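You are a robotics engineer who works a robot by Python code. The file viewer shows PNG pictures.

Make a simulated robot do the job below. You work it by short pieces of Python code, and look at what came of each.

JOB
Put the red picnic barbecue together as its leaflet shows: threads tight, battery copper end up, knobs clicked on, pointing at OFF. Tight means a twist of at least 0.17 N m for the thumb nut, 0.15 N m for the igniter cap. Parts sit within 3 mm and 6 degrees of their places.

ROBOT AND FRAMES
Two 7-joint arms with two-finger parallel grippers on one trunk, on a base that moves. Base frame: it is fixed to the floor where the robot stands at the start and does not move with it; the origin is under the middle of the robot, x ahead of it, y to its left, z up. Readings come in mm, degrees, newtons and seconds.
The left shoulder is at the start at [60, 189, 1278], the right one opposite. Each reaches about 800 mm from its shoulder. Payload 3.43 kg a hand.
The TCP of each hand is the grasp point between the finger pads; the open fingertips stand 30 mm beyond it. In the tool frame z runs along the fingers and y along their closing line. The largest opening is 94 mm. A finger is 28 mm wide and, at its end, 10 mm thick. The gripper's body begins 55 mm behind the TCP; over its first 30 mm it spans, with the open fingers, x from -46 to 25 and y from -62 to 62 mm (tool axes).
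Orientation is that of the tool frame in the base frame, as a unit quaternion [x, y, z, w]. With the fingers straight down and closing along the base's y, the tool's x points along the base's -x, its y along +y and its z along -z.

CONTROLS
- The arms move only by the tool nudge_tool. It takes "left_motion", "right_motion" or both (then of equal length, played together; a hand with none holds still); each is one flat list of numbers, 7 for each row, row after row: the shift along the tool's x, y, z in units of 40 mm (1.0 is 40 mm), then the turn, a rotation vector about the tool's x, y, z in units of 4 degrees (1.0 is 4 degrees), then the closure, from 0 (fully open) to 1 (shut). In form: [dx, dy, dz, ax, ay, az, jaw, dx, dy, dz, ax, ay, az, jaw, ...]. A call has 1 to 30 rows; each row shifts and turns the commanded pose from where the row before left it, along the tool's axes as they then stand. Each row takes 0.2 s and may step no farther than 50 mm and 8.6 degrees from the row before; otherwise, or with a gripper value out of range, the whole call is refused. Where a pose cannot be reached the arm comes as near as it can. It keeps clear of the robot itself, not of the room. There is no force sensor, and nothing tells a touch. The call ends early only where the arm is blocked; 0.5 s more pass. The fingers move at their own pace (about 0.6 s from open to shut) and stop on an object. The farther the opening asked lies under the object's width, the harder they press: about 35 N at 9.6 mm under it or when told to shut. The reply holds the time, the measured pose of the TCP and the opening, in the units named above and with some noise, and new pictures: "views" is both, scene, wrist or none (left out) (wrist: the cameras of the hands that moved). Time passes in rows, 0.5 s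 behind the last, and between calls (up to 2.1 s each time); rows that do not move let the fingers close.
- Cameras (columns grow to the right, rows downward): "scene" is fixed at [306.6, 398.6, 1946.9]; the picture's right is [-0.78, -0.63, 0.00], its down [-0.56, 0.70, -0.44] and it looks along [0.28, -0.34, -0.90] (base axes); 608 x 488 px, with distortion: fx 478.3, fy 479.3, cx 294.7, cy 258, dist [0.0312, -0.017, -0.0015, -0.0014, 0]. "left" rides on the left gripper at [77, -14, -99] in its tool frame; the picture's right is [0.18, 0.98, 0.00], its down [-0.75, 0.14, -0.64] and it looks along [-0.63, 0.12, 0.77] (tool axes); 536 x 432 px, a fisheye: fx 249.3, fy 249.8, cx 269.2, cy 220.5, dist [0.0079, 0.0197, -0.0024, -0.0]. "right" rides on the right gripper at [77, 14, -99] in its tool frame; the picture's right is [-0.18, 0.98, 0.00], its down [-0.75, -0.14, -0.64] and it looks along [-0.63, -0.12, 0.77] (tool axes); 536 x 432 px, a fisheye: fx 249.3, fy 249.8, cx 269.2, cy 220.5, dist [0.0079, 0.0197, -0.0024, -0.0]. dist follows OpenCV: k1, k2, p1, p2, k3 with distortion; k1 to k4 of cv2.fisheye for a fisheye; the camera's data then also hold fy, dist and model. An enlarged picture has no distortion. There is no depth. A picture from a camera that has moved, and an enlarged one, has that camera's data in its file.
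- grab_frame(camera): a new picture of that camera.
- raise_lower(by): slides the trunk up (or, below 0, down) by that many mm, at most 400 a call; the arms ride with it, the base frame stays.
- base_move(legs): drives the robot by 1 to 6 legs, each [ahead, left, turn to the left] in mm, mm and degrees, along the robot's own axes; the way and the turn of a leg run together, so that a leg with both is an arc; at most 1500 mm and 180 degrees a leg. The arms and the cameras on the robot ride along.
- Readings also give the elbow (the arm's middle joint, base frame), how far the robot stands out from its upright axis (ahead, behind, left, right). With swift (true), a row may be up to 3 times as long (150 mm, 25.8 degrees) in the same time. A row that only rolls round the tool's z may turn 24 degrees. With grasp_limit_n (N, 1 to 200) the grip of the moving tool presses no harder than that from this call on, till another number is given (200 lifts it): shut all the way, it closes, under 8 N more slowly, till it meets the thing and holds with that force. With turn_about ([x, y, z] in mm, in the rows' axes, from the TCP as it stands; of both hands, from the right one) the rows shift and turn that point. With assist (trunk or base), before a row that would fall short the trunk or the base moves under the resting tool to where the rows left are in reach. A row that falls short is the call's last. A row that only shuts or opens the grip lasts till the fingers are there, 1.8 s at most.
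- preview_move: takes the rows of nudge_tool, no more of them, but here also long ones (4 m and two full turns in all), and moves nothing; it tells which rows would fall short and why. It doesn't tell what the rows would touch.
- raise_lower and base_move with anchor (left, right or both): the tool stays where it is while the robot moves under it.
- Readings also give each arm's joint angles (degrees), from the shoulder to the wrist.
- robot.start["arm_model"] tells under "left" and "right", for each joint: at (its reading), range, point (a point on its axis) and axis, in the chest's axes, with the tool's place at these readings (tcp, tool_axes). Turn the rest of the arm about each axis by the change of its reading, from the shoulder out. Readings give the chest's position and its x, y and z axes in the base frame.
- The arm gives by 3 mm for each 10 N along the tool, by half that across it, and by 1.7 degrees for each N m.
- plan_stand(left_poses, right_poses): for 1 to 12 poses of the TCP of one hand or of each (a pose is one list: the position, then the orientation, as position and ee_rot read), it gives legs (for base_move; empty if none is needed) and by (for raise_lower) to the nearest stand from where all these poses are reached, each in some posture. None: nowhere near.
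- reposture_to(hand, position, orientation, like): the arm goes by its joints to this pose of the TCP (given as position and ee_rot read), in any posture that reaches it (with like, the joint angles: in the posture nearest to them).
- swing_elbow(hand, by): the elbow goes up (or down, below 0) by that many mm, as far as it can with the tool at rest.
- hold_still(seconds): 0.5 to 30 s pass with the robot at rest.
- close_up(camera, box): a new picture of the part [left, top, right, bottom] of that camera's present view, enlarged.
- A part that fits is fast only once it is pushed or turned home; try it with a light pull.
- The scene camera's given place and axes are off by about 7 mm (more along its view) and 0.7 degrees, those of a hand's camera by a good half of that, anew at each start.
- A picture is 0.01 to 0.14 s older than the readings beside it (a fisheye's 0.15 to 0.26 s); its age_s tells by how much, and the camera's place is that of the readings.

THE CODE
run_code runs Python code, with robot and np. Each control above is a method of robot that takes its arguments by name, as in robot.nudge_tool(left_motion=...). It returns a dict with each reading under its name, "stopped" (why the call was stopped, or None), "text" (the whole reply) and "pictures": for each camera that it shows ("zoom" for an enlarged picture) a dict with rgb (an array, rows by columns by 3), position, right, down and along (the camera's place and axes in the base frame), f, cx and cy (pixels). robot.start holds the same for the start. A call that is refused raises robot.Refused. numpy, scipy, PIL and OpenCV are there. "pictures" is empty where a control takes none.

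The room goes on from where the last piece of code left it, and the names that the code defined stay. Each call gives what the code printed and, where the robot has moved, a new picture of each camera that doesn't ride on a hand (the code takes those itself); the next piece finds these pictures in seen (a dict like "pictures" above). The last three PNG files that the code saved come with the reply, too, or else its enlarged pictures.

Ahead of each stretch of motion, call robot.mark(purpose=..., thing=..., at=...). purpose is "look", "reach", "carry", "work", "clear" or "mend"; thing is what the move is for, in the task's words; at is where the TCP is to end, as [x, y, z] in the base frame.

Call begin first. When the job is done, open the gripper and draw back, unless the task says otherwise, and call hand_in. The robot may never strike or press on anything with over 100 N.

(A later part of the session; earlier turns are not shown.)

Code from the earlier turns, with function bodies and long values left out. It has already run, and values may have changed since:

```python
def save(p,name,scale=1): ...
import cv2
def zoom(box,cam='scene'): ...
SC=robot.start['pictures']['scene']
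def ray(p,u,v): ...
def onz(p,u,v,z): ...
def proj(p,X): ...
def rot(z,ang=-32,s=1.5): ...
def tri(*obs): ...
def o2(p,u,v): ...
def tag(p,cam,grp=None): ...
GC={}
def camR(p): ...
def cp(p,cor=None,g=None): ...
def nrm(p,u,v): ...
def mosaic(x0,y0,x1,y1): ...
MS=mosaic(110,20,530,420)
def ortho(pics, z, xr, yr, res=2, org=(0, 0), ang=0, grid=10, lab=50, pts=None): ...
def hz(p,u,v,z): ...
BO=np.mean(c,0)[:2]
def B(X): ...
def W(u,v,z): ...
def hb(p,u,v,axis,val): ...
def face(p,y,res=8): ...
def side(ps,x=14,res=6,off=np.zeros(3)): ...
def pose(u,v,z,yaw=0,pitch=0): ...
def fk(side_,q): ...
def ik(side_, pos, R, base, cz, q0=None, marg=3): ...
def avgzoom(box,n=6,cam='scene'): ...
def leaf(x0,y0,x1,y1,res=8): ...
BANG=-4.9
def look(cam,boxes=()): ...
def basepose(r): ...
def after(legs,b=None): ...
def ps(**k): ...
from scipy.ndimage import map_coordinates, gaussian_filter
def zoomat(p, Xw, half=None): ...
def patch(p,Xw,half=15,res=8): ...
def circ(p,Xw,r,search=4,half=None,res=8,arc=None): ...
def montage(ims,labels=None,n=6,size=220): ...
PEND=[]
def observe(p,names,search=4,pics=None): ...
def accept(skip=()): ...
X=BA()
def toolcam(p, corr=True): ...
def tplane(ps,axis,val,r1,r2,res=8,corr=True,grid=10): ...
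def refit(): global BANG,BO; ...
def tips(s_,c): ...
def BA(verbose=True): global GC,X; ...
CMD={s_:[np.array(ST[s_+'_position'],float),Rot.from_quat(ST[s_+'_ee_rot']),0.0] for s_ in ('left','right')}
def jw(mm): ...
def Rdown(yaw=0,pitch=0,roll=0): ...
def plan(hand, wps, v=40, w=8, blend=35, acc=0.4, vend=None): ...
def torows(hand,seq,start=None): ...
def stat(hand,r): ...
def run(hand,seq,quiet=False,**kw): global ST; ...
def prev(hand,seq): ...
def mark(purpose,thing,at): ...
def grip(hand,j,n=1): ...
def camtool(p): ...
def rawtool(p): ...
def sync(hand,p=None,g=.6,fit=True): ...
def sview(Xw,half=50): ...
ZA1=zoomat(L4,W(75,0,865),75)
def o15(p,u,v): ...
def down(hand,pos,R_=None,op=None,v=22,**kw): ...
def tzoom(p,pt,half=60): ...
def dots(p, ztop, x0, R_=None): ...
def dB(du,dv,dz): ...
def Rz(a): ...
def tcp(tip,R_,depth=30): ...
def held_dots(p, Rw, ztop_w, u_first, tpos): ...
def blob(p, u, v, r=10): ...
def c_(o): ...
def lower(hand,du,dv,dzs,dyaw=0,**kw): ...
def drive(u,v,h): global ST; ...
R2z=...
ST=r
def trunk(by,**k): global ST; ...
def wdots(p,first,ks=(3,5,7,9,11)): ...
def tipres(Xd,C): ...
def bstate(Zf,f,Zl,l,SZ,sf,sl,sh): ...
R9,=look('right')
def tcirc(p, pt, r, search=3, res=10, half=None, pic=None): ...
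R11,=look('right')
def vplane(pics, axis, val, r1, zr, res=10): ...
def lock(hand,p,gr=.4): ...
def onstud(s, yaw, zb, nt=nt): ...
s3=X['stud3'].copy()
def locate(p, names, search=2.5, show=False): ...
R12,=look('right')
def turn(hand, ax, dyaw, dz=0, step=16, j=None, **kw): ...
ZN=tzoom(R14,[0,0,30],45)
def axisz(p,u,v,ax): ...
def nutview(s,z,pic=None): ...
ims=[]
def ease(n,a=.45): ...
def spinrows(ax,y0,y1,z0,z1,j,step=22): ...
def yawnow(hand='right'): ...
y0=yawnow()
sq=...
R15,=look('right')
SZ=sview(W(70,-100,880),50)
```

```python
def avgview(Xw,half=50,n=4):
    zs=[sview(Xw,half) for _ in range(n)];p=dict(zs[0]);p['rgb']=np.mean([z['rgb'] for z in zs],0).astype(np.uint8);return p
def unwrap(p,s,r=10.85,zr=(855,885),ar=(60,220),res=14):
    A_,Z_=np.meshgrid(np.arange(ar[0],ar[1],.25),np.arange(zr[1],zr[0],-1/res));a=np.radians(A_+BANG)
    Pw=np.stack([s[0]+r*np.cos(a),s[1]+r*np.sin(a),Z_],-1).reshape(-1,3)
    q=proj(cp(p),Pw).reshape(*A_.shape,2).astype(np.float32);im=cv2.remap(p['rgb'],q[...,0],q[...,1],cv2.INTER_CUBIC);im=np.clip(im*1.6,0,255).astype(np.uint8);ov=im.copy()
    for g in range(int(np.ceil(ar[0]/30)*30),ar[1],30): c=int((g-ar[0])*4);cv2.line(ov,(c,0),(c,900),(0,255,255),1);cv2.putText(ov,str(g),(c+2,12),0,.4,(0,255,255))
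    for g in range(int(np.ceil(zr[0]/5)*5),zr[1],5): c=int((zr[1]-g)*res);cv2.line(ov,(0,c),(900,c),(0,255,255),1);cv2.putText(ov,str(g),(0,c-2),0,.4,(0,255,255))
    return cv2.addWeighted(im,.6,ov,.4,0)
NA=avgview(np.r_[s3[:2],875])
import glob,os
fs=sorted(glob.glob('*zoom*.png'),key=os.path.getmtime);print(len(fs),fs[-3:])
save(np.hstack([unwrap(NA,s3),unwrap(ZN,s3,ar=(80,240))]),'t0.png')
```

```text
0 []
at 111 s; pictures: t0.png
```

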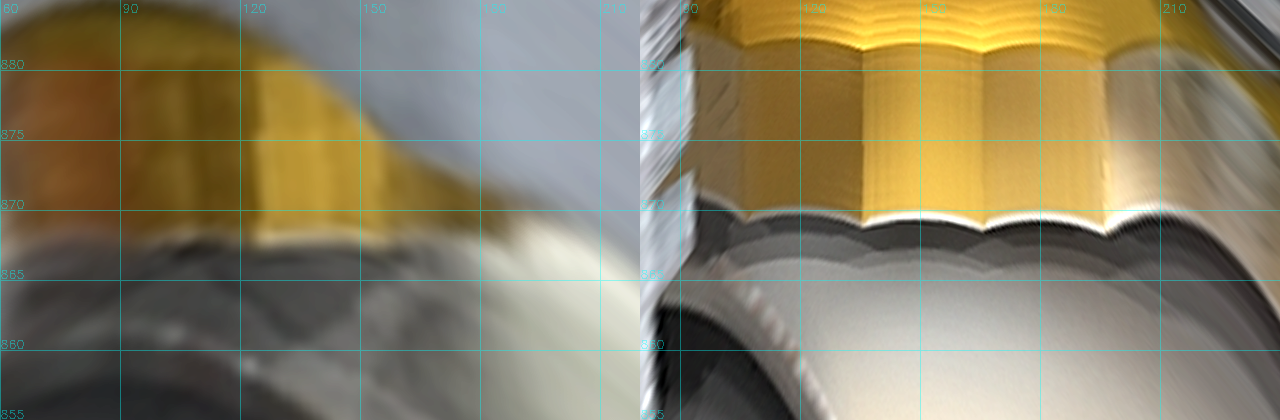

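```python
run('right',spinrows(s3,0,-165,906,906,jw(.5),22))
NB=avgview(np.r_[s3[:2],875])
save(np.hstack([unwrap(NA,s3),unwrap(NB,s3)]),'t0.png');save(NB,'t1.png',1.5)
```

```text
t=113.6 right at [  71.5 -101.2  910.2] err [ 1.6 -1.3  4.2] rot [ 0.01 -0.11 -0.01] open 0.0 q [55.2, 55.5, 17.0, 78.5, 0.1, 28.8, 167.8] chest z 1230.2
at 114 s; pictures: scene, t0.png, t1.png
```

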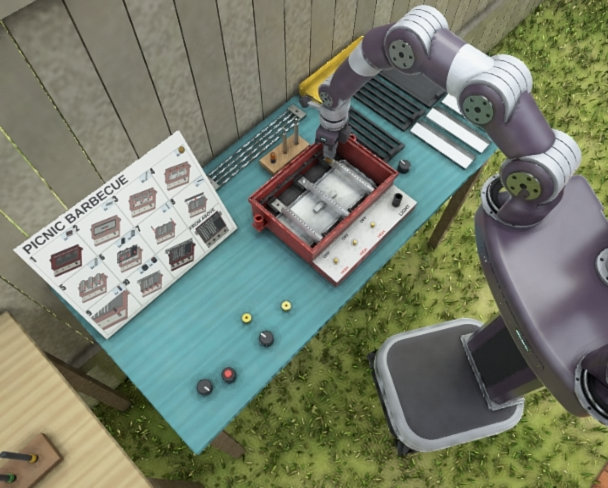

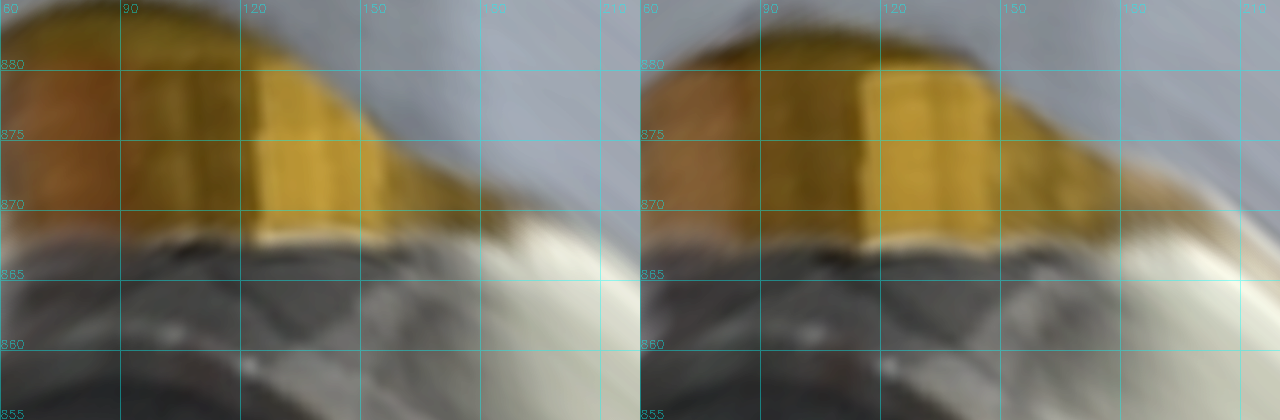

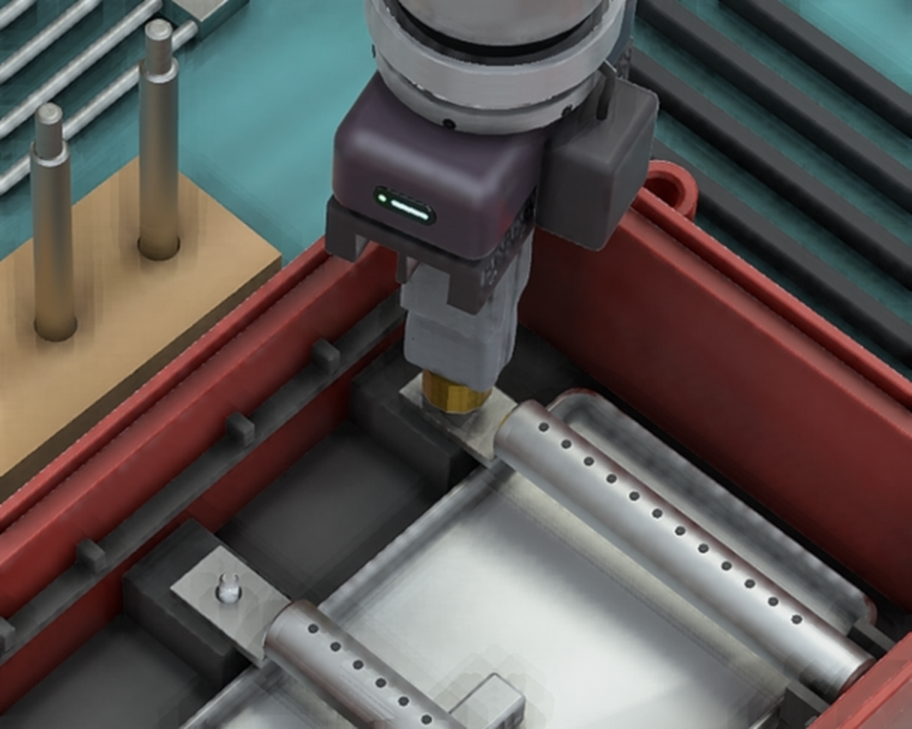

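```python
def nutstate(s,p=None,ar=(100,150)):
    p=p or avgview(np.r_[s[:2],872],50,2)
    def samp(A_,Z_,r=10.85):
        a=np.radians(A_+BANG);Pw=np.stack([s[0]+r*np.cos(a),s[1]+r*np.sin(a),Z_],-1).reshape(-1,3)
        q=proj(cp(p),Pw).reshape(*A_.shape,2).astype(np.float32);return cv2.remap(p['rgb'],q[...,0],q[...,1],cv2.INTER_CUBIC).astype(float)
    zs=np.arange(855,874,.1);im=samp(*np.meshgrid(np.arange(*ar,1.),zs));y=((im[...,0]+im[...,1])/2-im[...,2]).mean(1)/(im.mean((1,2))+10)
    th=(y[:15].mean()+y.max())/2;i=np.argmax(y>th);zb=zs[i-1]+.1*(th-y[i-1])/(y[i]-y[i-1])
    an=np.arange(75,165,.5);im=samp(*np.meshgrid(an,np.arange(zb+1.5,zb+5,.25))).mean(0);d=np.linalg.norm(np.gradient(gaussian_filter(im,(2,0)),axis=0),axis=1)**2
    ph=np.degrees(np.angle((d*np.exp(1j*np.radians(an*12))).sum()))/12%30
    return round(zb,2),round(ph,1),p
print(nutstate(s3,NA)[:2],nutstate(s3,NB)[:2])
def stroke(s,ztop,y0=169,y1=-165,press=4):
    y=yawnow();y=y if abs(y-y1)<40 or abs(y)<150 else y1
    zl=ztop+30+3;zp=ztop+30-press;c=s[:2];j=jw(.5)
    sq=[(np.r_[c,zl],Rdown(y),j),(np.r_[c,zl+.01],Rdown(y+6),j)]+spinrows(s,y+6,y0-6,zl+.01,zl+.01,j,23.5)+[(np.r_[c,zl-2],Rdown(y0),j),(np.r_[c,zp],Rdown(y0),j)]
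    sq+=spinrows(s,y0,y1,zp,zp,j,23.5)
    k=len(sq)-len(spinrows(s,y0,y1,zp,zp,j,23.5))
    run('right',sq[:k],quiet=True);run('right',sq[k:])
zb=nutstate(s3,NB)[0]
for i in range(2):
    stroke(s3,zb+13.2);zb,ph,NC=nutstate(s3);print(zb,ph)
save(np.hstack([unwrap(NB,s3),unwrap(NC,s3)]),'t0.png')
```

```text
(np.float64(868.48), np.float64(5.1)) (np.float64(867.97), np.float64(25.3))
t=121.4 right at [  71.1 -101.3  908.5] err [ 1.2 -1.5  1.3] rot [-0.1  -0.12 -0.13] open 0.0 q [55.2, 54.8, 19.0, 77.2, -0.1, 29.0, 168.1] chest z 1232.1 
867.21 3.8
t=129.4 right at [  71.9 -101.3  907.7] err [ 2.  -1.4  1.3] rot [ 0.    0.   -0.13] open 0.0 q [55.2, 54.6, 20.5, 75.7, 0.1, 29.2, 167.9] chest z 1233.1 
866.32 11.4
at 129 s; pictures: scene, t0.png
```

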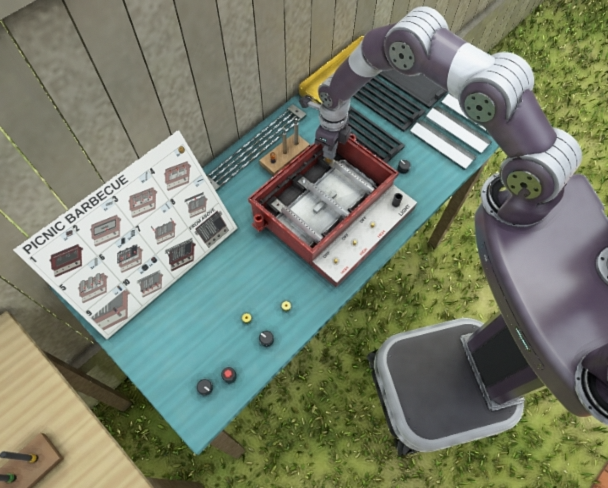

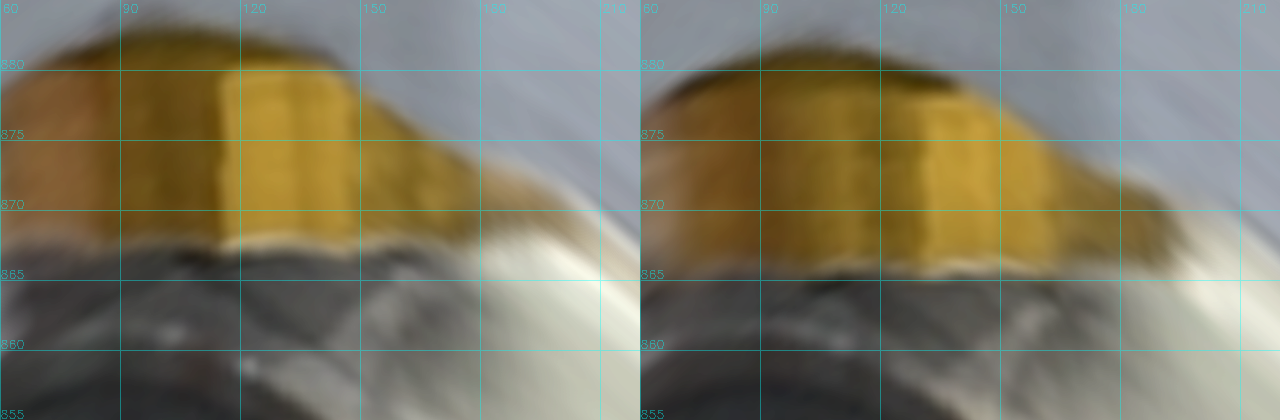

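```python
for i in range(8):
    z0=zb;stroke(s3,zb+12.7);zb,ph,NC=nutstate(s3);print('underside',zb,'facets',ph)
    if z0-zb<.55: break
save(np.hstack([unwrap(NB,s3),unwrap(NC,s3)]),'t0.png');save(NC,'t1.png',1.5)
```

```text
t=137.3 right at [  70.  -100.6  907.6] err [ 0.  -0.8  2.6] rot [ 0.12 -0.1  -0.13] open 0.0 q [55.2, 52.7, 24.8, 72.7, 0.3, 29.7, 167.9] chest z 1233.2 
underside 865.38 facets 13.1
t=145.5 right at [  68.6 -100.8  906.2] err [-1.4 -0.9  2.1] rot [ 0.    0.   -0.59] open 0.0 q [55.1, 53.4, 23.7, 73.4, -0.3, 29.5, 168.7] chest z 1232.9 
underside 865.05 facets 22.3
at 145 s; pictures: scene, t0.png, t1.png
```

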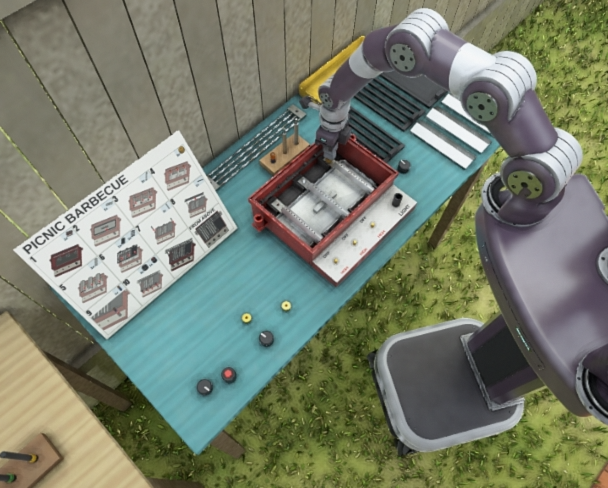

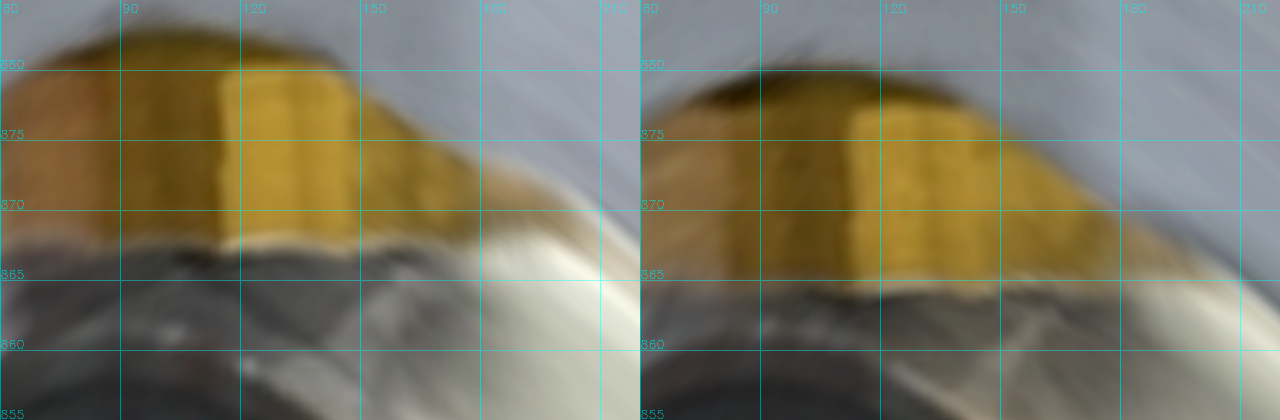

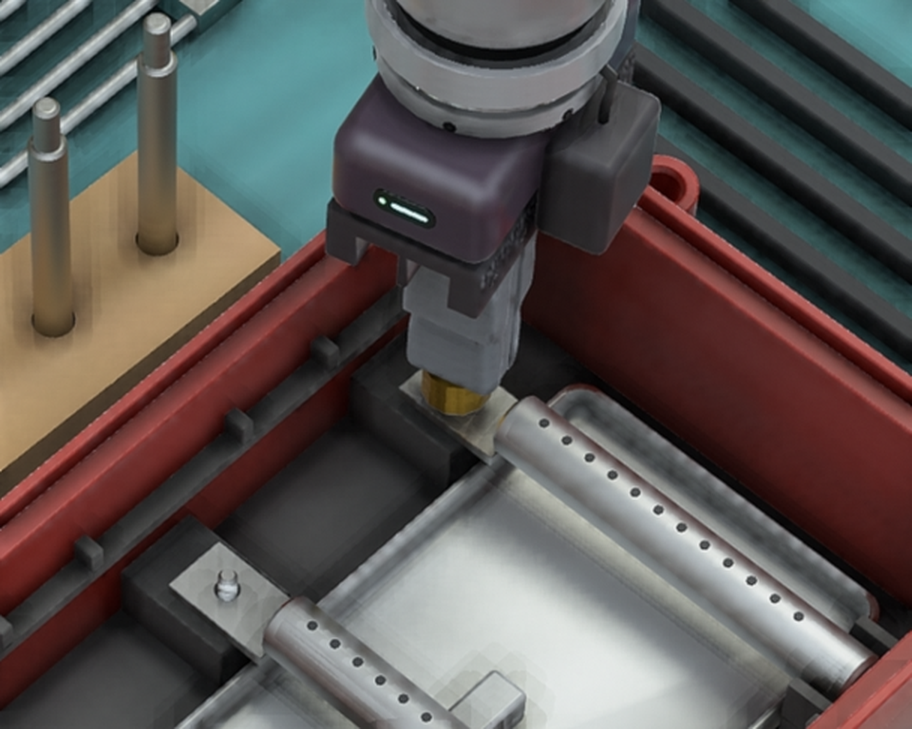

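```python
def regrip(s,ztop,y=23,F=14):
    yn=yawnow();yn=-165 if abs(yn)>150 else yn;c=s[:2];zl=ztop+30+8
    sq=[(np.r_[c,zl-4],Rdown(yn),jw(.5)),(np.r_[c,zl],Rdown(yn+6),jw(.5))]
    w=spinrows(s,yn+6,y,zl,zl,jw(.5),23.5);w=[(p,R_,jw(26) if i>=len(w)-3 else j) for i,(p,R_,j) in enumerate(w)]
    sq+=w+[(np.r_[c,z],Rdown(y),jw(26)) for z in (zl-5,zl-13,ztop+21)]
    run('right',sq,quiet=True);run('right',grip('right',1),grasp_limit_n=F)
def nutphase(p,zt=21):
    nt_,rr,v=tcirc(p,[0,0,zt],3.3,half=15,res=20);z=tzoom(p,[0,0,zt],45)
    im=tplane([z],2,zt,(nt_[0]-14,nt_[0]+14),(nt_[1]-14,nt_[1]+14),20,grid=0)
    an=np.r_[np.arange(-50,50,.5),np.arange(135,235,.5)];rs=np.arange(10.2,11.5,.025)
    g=gaussian_filter(im.astype(float),(1,1,0));xs=280+20*np.outer(np.cos(np.radians(an)),rs);ys=280+20*np.outer(np.sin(np.radians(an)),rs)
    pr=np.stack([map_coordinates(g[...,k],[ys,xs],order=1) for k in range(3)],-1);e=np.linalg.norm(np.gradient(pr,axis=1),axis=2)
    best=max((sum(np.interp(R0*np.cos(np.radians(15))/np.cos(np.radians((a-ph)%30-15)),rs,e[i]) for i,a in enumerate(an)),ph,R0) for ph in np.arange(0,30,1.) for R0 in (10.7,10.8,10.9,11,11.1))
    return nt_.round(2),best[1],best[2],im
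regrip(s3,877.3)
R16,=look('right');a0=nutphase(R16);print(a0[:3])
tp0,tR0=locate(R16,['stud2','stud1','sockR'],3)
yw=lambda R_:round(float(np.degrees((R_*CMD['right'][1].inv()).as_rotvec()[2])),2)
print('yaw err',yw(tR0))
run('right',spinrows(s3,23,3,898.3,898.3,1,6)+grip('right',1,0))
R17,=look('right');a1=nutphase(R17);print(a1[:3])
tp1,tR1=locate(R17,['stud2','stud1'],3,True);print('yaw err',yw(tR1))
save(np.hstack([a0[3],a1[3]]),'t0.png')
```

```text
t=153.8 right at [  74.4 -110.3  910.2] err [  4.5 -10.4  11.9] rot [-1.3  -2.06 -0.86] open 4.6 q [55.2, 52.2, 25.0, 73.2, -3.2, 27.7, -16.4] chest z 1234.1 
(array([-1.25,  1.45, 21.  ]), np.float64(18.0), 10.7)
located [  73.86 -108.19  911.93] cmd [ 69.94 -99.89 898.3 ] res [0.06 0.05 0.03] ['r2.0', 'r2.0', 'r6.5']
yaw err -0.93
t=155.2 right at [  70.6 -104.8  906.1] err [ 0.7 -4.9  7.8] rot [0.   0.11 0.28] open 0.0 q [55.4, 53.4, 24.4, 72.2, -0.1, 30.0, -0.6] chest z 1233.4 
(array([-2.2 , -2.66, 21.  ]), np.float64(28.0), 10.7)
located [  66.77 -105.5   910.48] cmd [ 69.94 -99.89 898.3 ] res [0.12 0.1 ] ['r2.0', 'r2.1']
yaw err 0.19
at 155 s; pictures: scene, loc.png, t0.png
```

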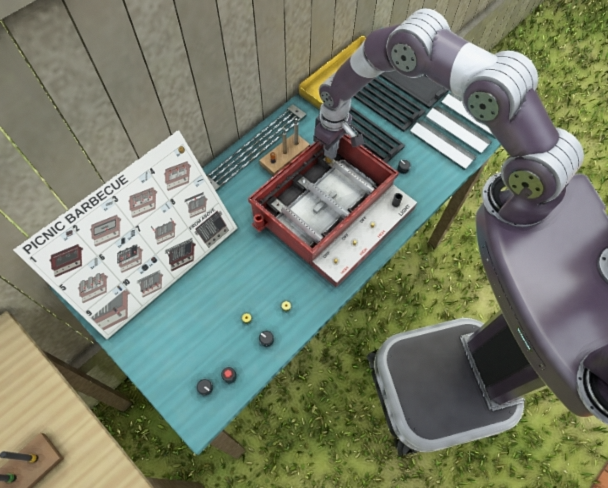

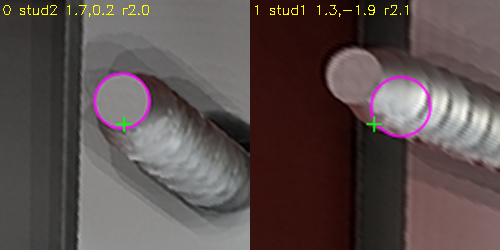

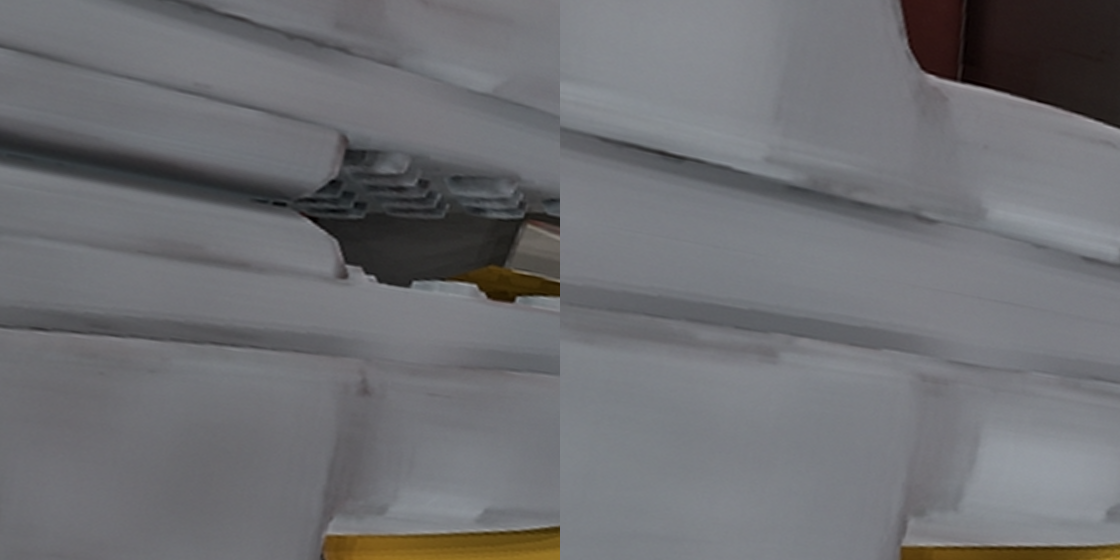

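```python
GC.pop(R16['grp']);GC.pop(R17['grp'])
mark('mend','thumb nut',np.r_[s3[:2],898])
c=s3[:2]
run('right',[(np.r_[c,908],Rdown(3),1),(np.r_[c,915],Rdown(8),jw(27)),(np.r_[c,917],Rdown(12),jw(27)),(np.r_[c,917],Rdown(12),jw(27))],grasp_limit_n=200)
R18,=look('right');save(R18,'t0.png',1.5)
tp,tR=locate(R18,['stud2','stud1','sockR'],3,True)
nt_,ph,R0n,im=nutphase(R18,tp[2]-877.3);print(nt_,ph,R0n,B(tp+tR.apply(nt_)));save(im,'t1.png')
print(nutstate(s3)[:2],np.degrees((tR*CMD['right'][1].inv()).as_rotvec()).round(2))
```

```text
t=156.2 right at [  70.8 -101.4  916.2] err [ 0.9 -1.5 -0.8] rot [ 0.01 -0.11 -0.23] open 27.1 q [55.2, 51.3, 24.7, 73.6, -0.1, 30.2, -8.8] chest z 1231.9 
located [ 70.69 -99.73 917.71] cmd [ 69.94 -99.89 917.  ] res [0.04 0.05 0.02] ['r2.0', 'r2.0', 'r6.5']
[ 0.84  0.15 40.41] 20.0 11 [ 69.98205406 -99.83135467 877.29563176]
(np.float64(864.88), np.float64(23.8)) [-0.13 -0.19 -0.3 ]
at 156 s; pictures: scene, t0.png, loc.png, t1.png
```

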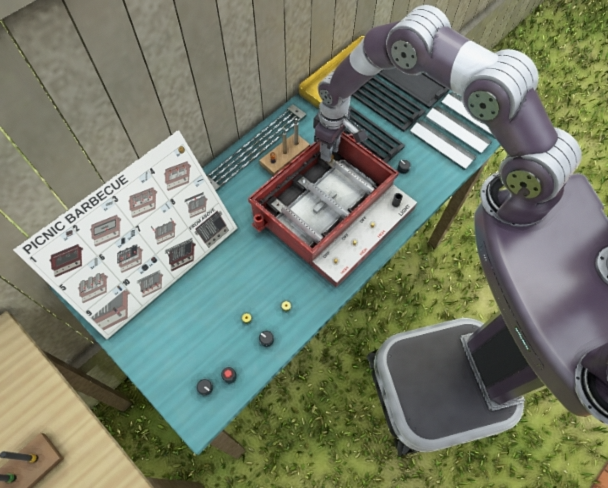

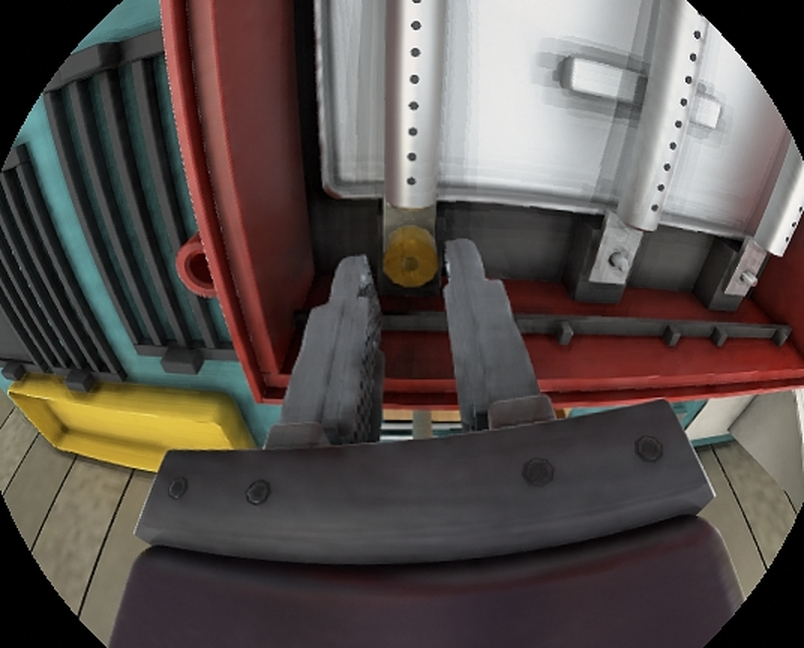

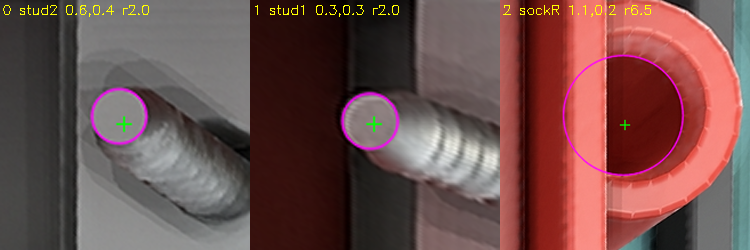

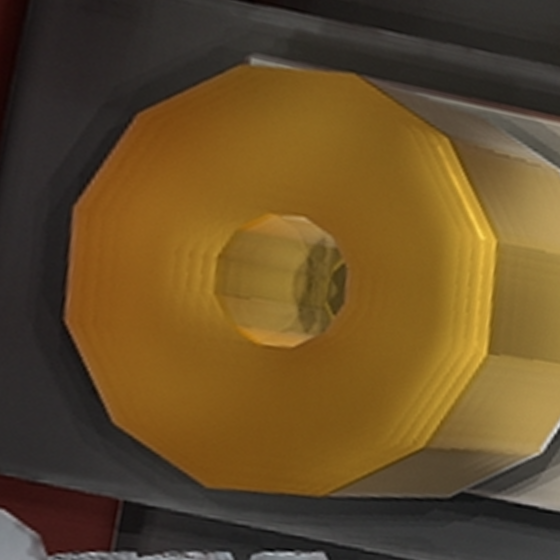

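```python
lock('right',R18,.6)
def guard(hand,tol=2.5):
    e=np.array(ST[hand+'_position'])-CMD[hand][0]
    if np.linalg.norm(e)>tol+1.5: raise RuntimeError(f'off by {e.round(1)}')
run('right',[(np.r_[c,z],Rdown(7),jw(27)) for z in (913,905,899,898)]);guard('right')
run('right',grip('right',1),grasp_limit_n=14)
assert 19<ST['right_opening']<23
R19,=look('right');a0=nutphase(R19,20.7);print(a0[:3])
tp0,tR0=locate(R19,['stud2','stud1'],3);print('yaw err',yw(tR0))
run('right',spinrows(s3,7,-11,898,898,1,5)+grip('right',1,0)[:0]+[(np.r_[c,898],Rdown(-11),1)]*2)
R20,=look('right');a1=nutphase(R20,20.7);print(a1[:3])
tp1,tR1=locate(R20,['stud2','stud1'],4,True);print('yaw err',yw(tR1))
save(np.hstack([a0[3],a1[3]]),'t0.png');print(nutstate(s3)[:2])
```

```text
lock [0.76 0.1  0.71] [-0.08 -0.12 -0.18]
t=157.3 right at [  69.3 -100.7  896.5] err [-0.7 -0.8 -1.5] rot [-0.12  0.11 -0.16] open 27.1 q [55.1, 54.3, 24.9, 71.8, -0.2, 29.0, -3.8] chest z 1232.0 
t=158.6 right at [  69.1 -100.6  896.5] err [-0.9 -0.7 -1.5] rot [-0.    0.11  0.06] open 20.9 q [55.2, 54.3, 25.0, 71.8, 0.1, 28.9, -4.3] chest z 1232.0 
(array([-0.77, -0.08, 20.7 ]), np.float64(15.0), 11.1)
located [ 69.59 -99.81 896.93] cmd [ 69.94 -99.89 898.  ] res [0.05 0.04] ['r2.0', 'r2.0']
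yaw err -0.06
t=160.1 right at [  69.8 -100.9  896.5] err [-0.2 -1.  -1.5] rot [ 0.37  0.18 -0.1 ] open 20.9 q [55.4, 54.4, 24.9, 71.7, 0.7, 29.0, 13.2] chest z 1232.0 
(array([-0.06, -0.08, 20.7 ]), np.float64(27.0), 11.1)
located [  70.17 -100.13  897.27] cmd [ 69.94 -99.89 898.  ] res [0.03 0.03] ['r2.0', 'r1.9']
yaw err -0.12
(np.float64(865.37), np.float64(9.3))
at 160 s; pictures: scene, loc.png, t0.png
```

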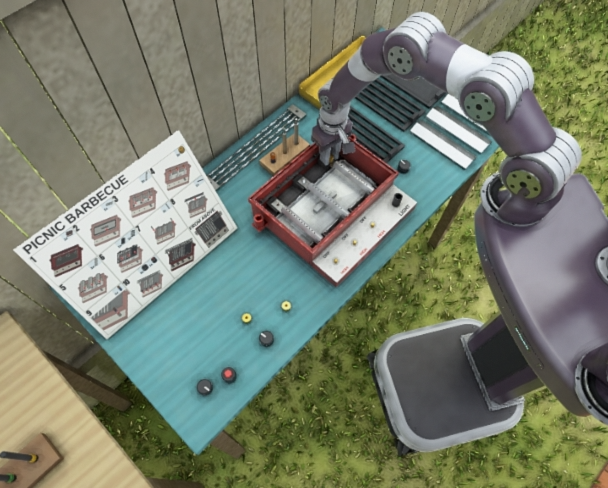

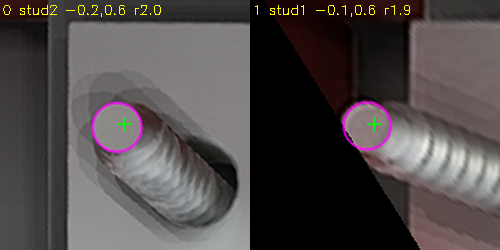

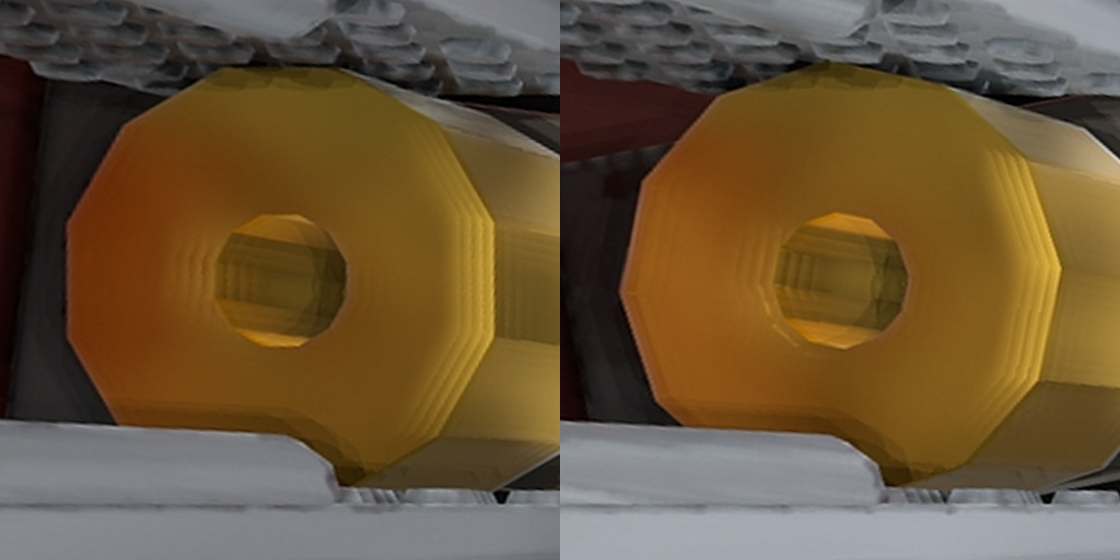

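```python
mark('work','thumb nut',np.r_[s3[:2],898])
run('right',grip('right',1,2)+spinrows(s3,-11,-21,898,898,1,3.5),grasp_limit_n=28)
R21,=look('right');a2=nutphase(R21,20);print(a2[:3])
save(np.hstack([a1[3],a2[3]]),'t0.png')
# tab and table heights
ZT1=zoomat(R18,W(70,0,861),45);save(np.vstack([np.hstack([ortho([pp],z,(50,95),(-20,20),8,BO,BANG) for z in (858,860,862)]) for pp in (ZT1,NB,ZA1)]),'t1.png')
```

```text
t=161.6 right at [  71.5 -101.1  895.7] err [ 1.6 -1.2 -2.3] rot [0.   0.   0.23] open 20.1 q [55.1, 54.4, 24.9, 71.6, -0.2, 29.1, 23.9] chest z 1232.0 
(array([ 7.e-01, -1.e-02,  2.e+01]), np.float64(18.0), 11)
at 162 s; pictures: scene, t0.png, t1.png
```

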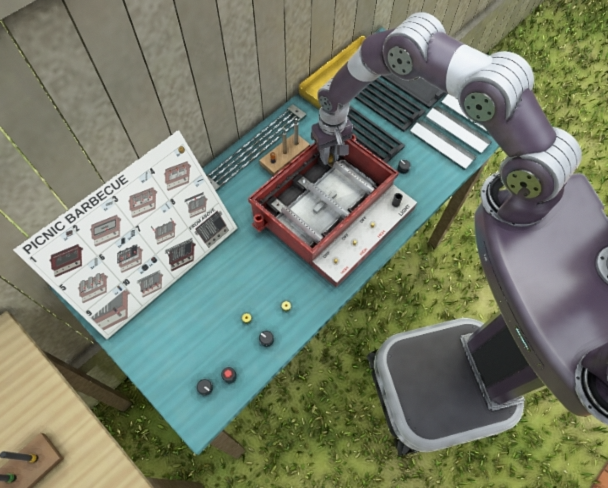

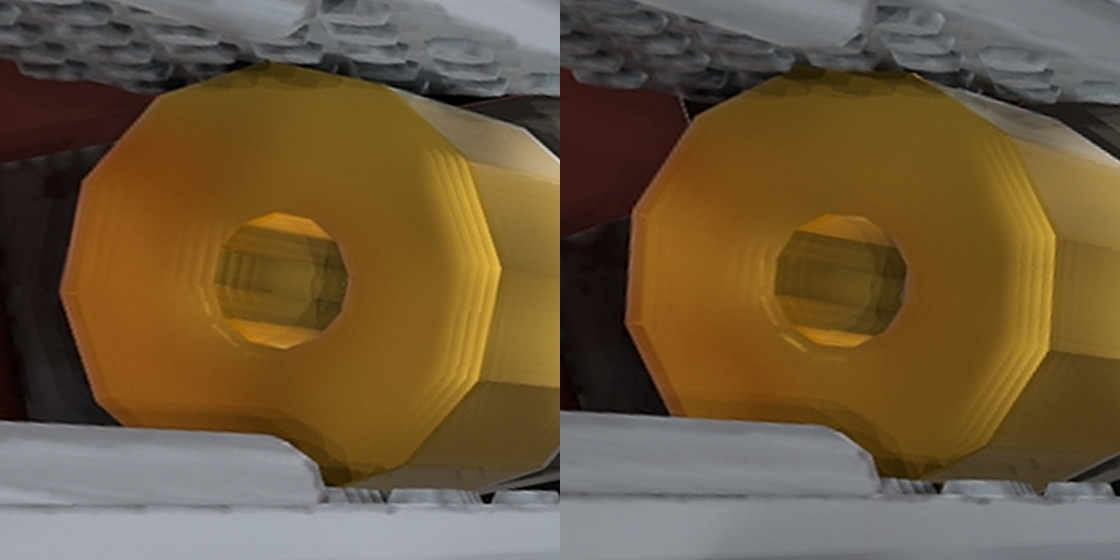

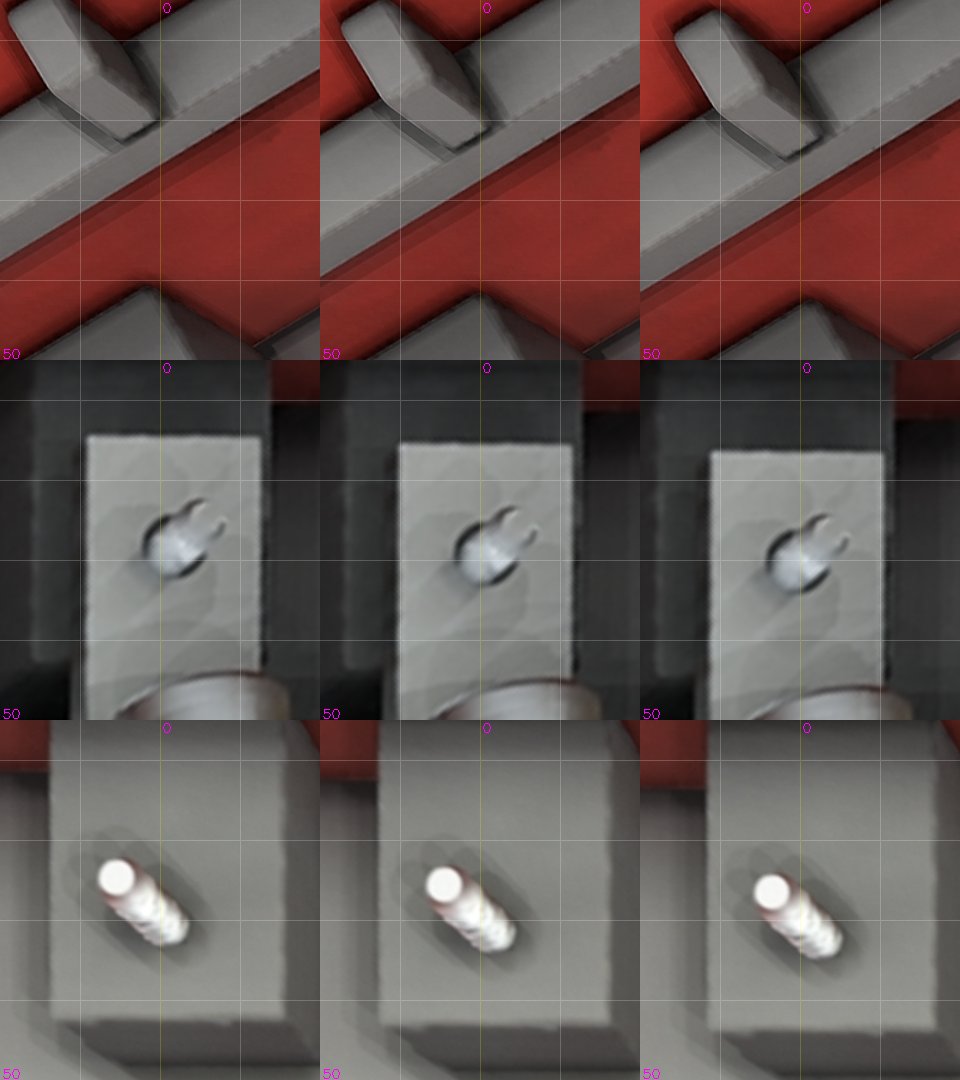

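```python
def zscan(pa,pb,u,v,zs,half=6,res=8):
    out=[]
    for z in zs:
        ims=[gaussian_filter(patch(p,W(u,v,z),half,res).astype(float).mean(2),2) for p in (pa,pb)];a_,b_=[(i-i.mean())/i.std() for i in ims];out.append((a_*b_).mean())
    return round(float(zs[int(np.argmax(out))]),2),round(max(out),2)
def tridot(pics,u,v,z,r=4):
    ob=[]
    for p in pics:
        q=proj(cp(p),W(u,v,z))[0];ob.append((cp(p),*blob(p,*q,r if p['f']<500 else 7)))
    t=tri(*ob);return B(t[0]).round(1),t[1]
SN=avgview(W(30,-50,870),60,2)
for u,v in ((27.5,0),(18.4,0),(9.3,0)): print(tridot([SN,R18,R11],u,v,876))
print(tridot([NB,R18,R12],27.5,-100,876))
ZN2=zoomat(R21,W(70,0,861),45);tp,tR=locate(R21,['stud2'],4)
save(np.vstack([np.hstack([ortho([pp],z,(50,95),(-20,20),8,BO,BANG) for z in (858,860,862)]) for pp in (ZN2,SN)]),'t1.png')
save(ZN2,'t0.png',1.5)
save(np.vstack([np.hstack([ortho(pp,z,(140,200),(-135,-95),6,BO,BANG) for z in (818,820,822,824)]) for pp in ([R9],MS,R2z[3:])]),'t2.png')
```

```text
(array([ 2.770e+01, -7.000e-01,  8.759e+02]), [0.2, 0.2, 0.2])
(array([ 1.870e+01, -7.000e-01,  8.759e+02]), [0.2, 0.2, 0.2])
(array([ 9.700e+00, -6.000e-01,  8.759e+02]), [0.2, 0.1, 0.2])
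(array([  27.4, -100.9,  875.9]), [0.1, 0.1, 0.0])
located [ 68.45 -99.84 897.  ] cmd [ 69.94 -99.89 898.  ] res [0.01] ['r2.0']
at 162 s; pictures: t1.png, t0.png, t2.png
```

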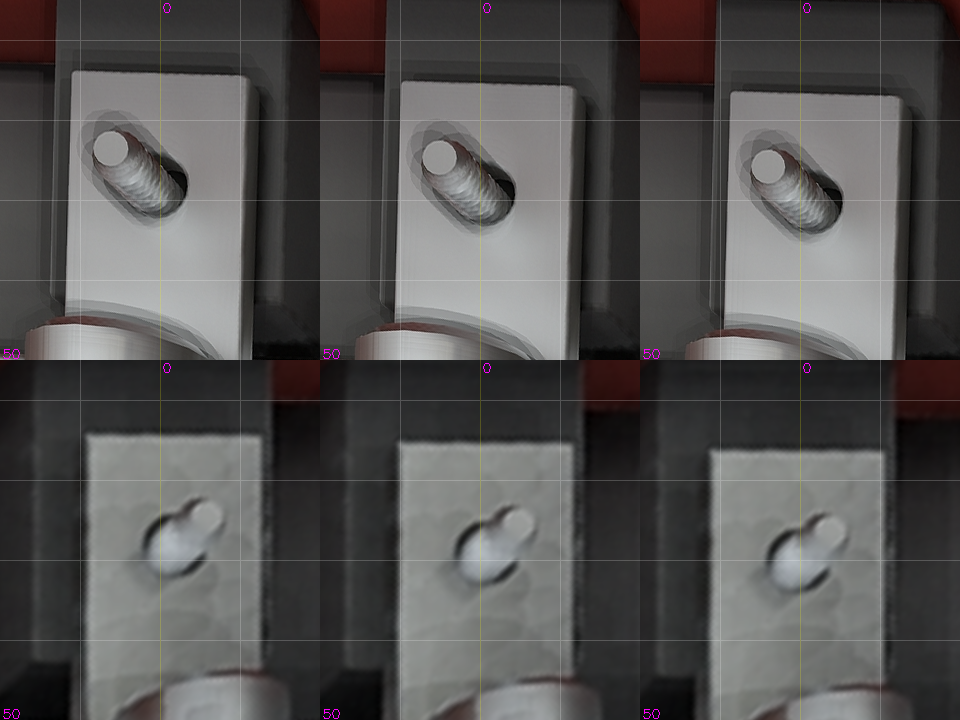

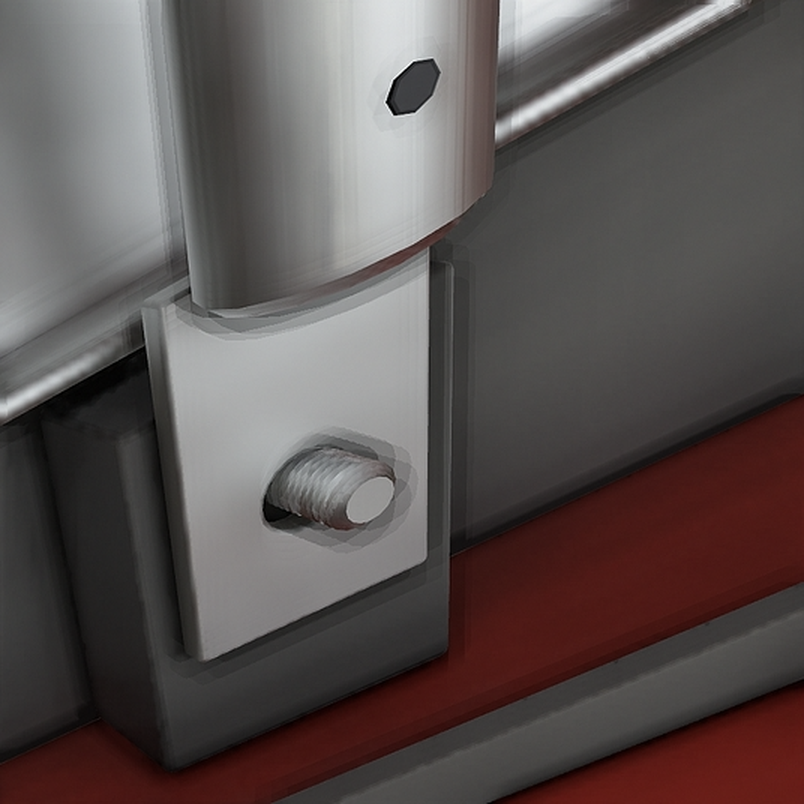

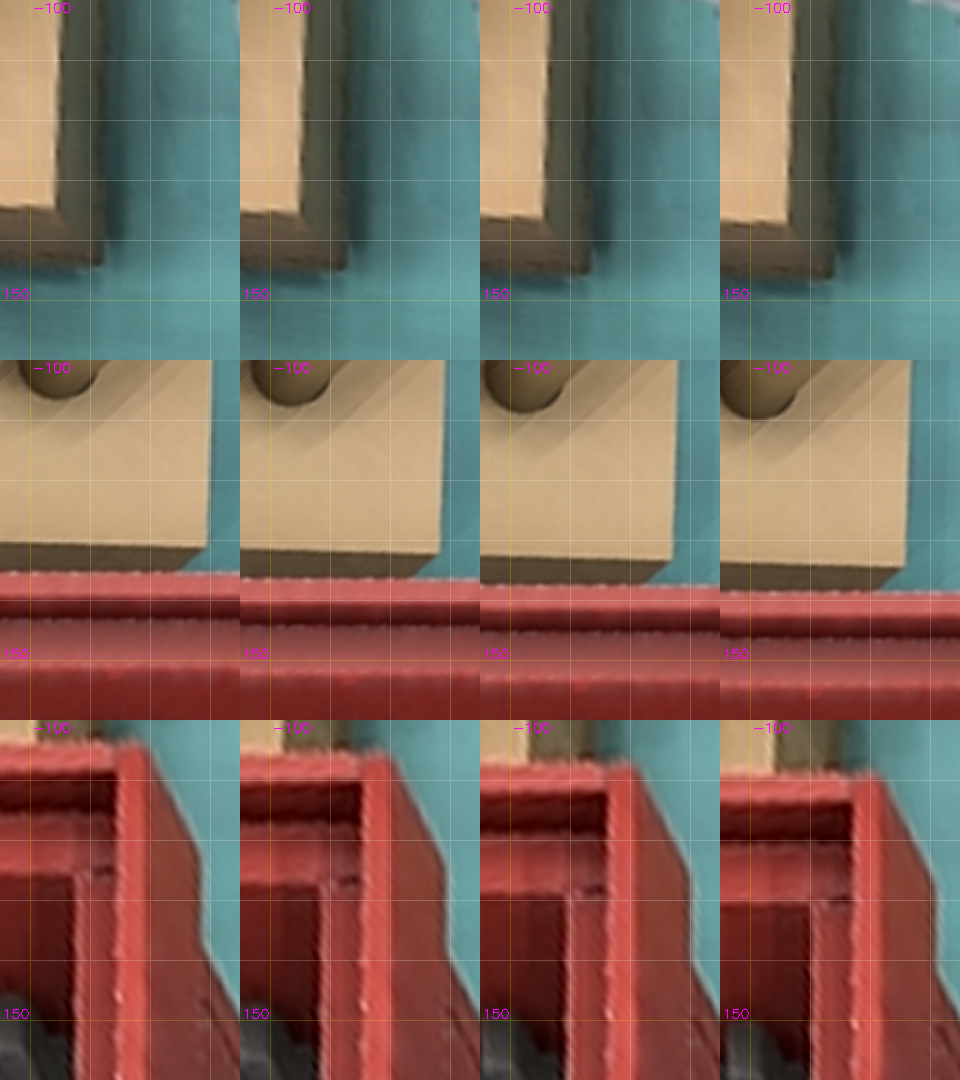

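```python
SQ=avgview(W(-110,330,838),60,1)
PEND.clear();a,la=observe(SC,['nut1','nut2'],3,[SQ]);print(la);PEND.clear()
Xn={k:circ(SQ,X[k],3.3)[0] for k in ('nut1','nut2')}
mark('clear','thumb nut',np.r_[c,965])
run('right',[(np.r_[c,898],Rdown(-20),jw(26)),(np.r_[c,899],Rdown(-14),jw(26))],grasp_limit_n=200,quiet=True)
n1=Xn['nut1'];mark('reach','thumb nut',n1+[0,0,21])
sq=plan('right',[(np.r_[c,968],Rdown(-5),None),(W(-100,215,968),Rdown(20),None),(n1+[0,0,100],Rdown(20),None),(n1+[0,0,55],None,None)],blend=[20,30,15],v=42)
sq=[(p,R_,jw(26) if p[2]<960 and i<4 else jw(33)) for i,(p,R_,j) in enumerate(sq)]
r=prev('right',sq+[(n1+[0,0,21],Rdown(20),jw(30))])
print(np.array([B(s[0]) for s in sq]).round(0))
save(np.hstack([patch(SQ,Xn[k],15,16) for k in Xn]),'t0.png')
```

```text
['0 nut1 -0.1,0.1 r3.3', '1 nut2 -0.0,0.1 r3.3']
16 rows: every row is in reach
[[  70. -100.  915.]
 [  70. -100.  947.]
 [  57.  -76.  968.]
 [  38.  -41.  968.]
 [  19.   -5.  968.]
 [  -0.   30.  968.]
 [ -19.   65.  968.]
 [ -38.  101.  968.]
 [ -57.  136.  968.]
 [ -77.  172.  968.]
 [ -96.  207.  967.]
 [-115.  241.  956.]
 [-133.  272.  939.]
 [-136.  278.  908.]
 [-136.  278.  892.]]
at 163 s; pictures: scene, t0.png
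```

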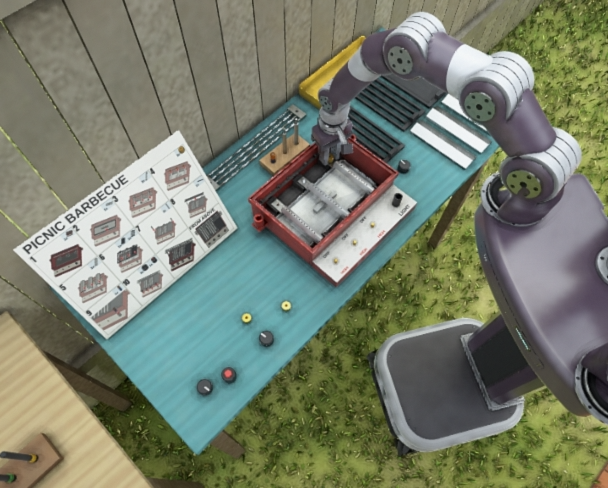

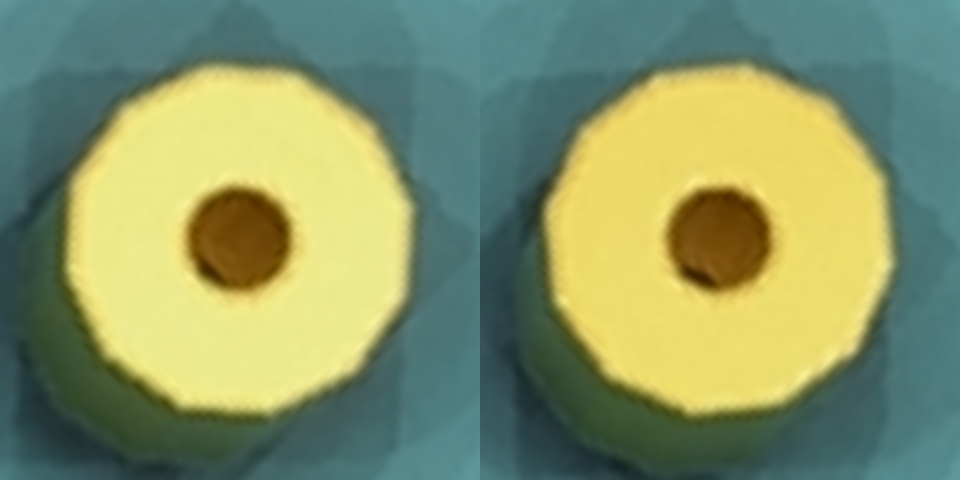

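```python
run('right',sq)
def pick_nut(name,R_,extra=()):
    p,=look('right');locate(p,[name,*extra],3,True);lock('right',p,.4)
    down('right',X[name]-R_.apply([0,0,21]),R_,29,quiet=True);guard('right')
    run('right',grip('right',1),grasp_limit_n=14);assert 19<ST['right_opening']<23
pick_nut('nut1',Rdown(20),('nut2',))
p,=look('right');nt,rr,v=tcirc(p,[0,0,21],3.3,half=15,res=20);print(nt.round(2),rr);assert np.linalg.norm(nt[:2])<3
s2=X['stud2'].copy()
mark('carry','thumb nut',s2+[0,0,33])
sq=plan('right',[(CMD['right'][0]+[0,0,112],None,None),(np.r_[s2[:2],970],Rdown(18),None),(s2+[0,0,66],None,None)],blend=[20,18],v=40,vend=.3)
run('right',sq)
R22,=look('right');tp,tR=locate(R22,['stud2','stud1'],3,True)
nt,rr,v=tcirc(R22,[0,0,21],3.3,half=15,res=20);print(nt.round(2),rr);save(v,'t1.png')
```

```text
t=166.0 right at [-137.2  275.9  890.6] err [-1.2 -2.  -1.7] rot [0.   0.   0.06] open 33.0 q [-0.3, 56.6, 23.6, 67.5, -0.2, 32.1, 38.4] chest z 1227.1 
located [-135.85  277.44  892.07] cmd [-136.02  277.85  892.25] res [0.09 0.09] ['r3.3', 'r3.3']
lock [ 0.13 -0.43 -0.18] [ 0.04 -0.07 -0.05]
t=167.9 right at [-135.4  277.4  857.5] err [ 0.5 -0.4 -0.8] rot [-0.1  -0.13  0.18] open 21.1 q [-0.4, 62.6, 23.2, 63.3, -0.4, 30.9, 38.7] chest z 1227.1 
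[-0.46 -0.1  21.  ] 3.3119218116579248
t=171.2 right at [ 70.7  -1.6 934.2] err [ 0.7 -1.6 -1.2] rot [-0.11 -0.01 -0.01] open 21.1 q [43.0, 50.1, 23.7, 70.7, -0.1, 35.4, -3.0] chest z 1226.5 
located [ 7.1470e+01 -6.3000e-01  9.3452e+02] cmd [ 6.9990e+01 -3.0000e-02  9.3537e+02] res [0.02 0.02] ['r2.0', 'r2.0']
[-0.5 -0.1 21. ] 3.310628282609467
at 171 s; pictures: scene, loc.png, t1.png
```

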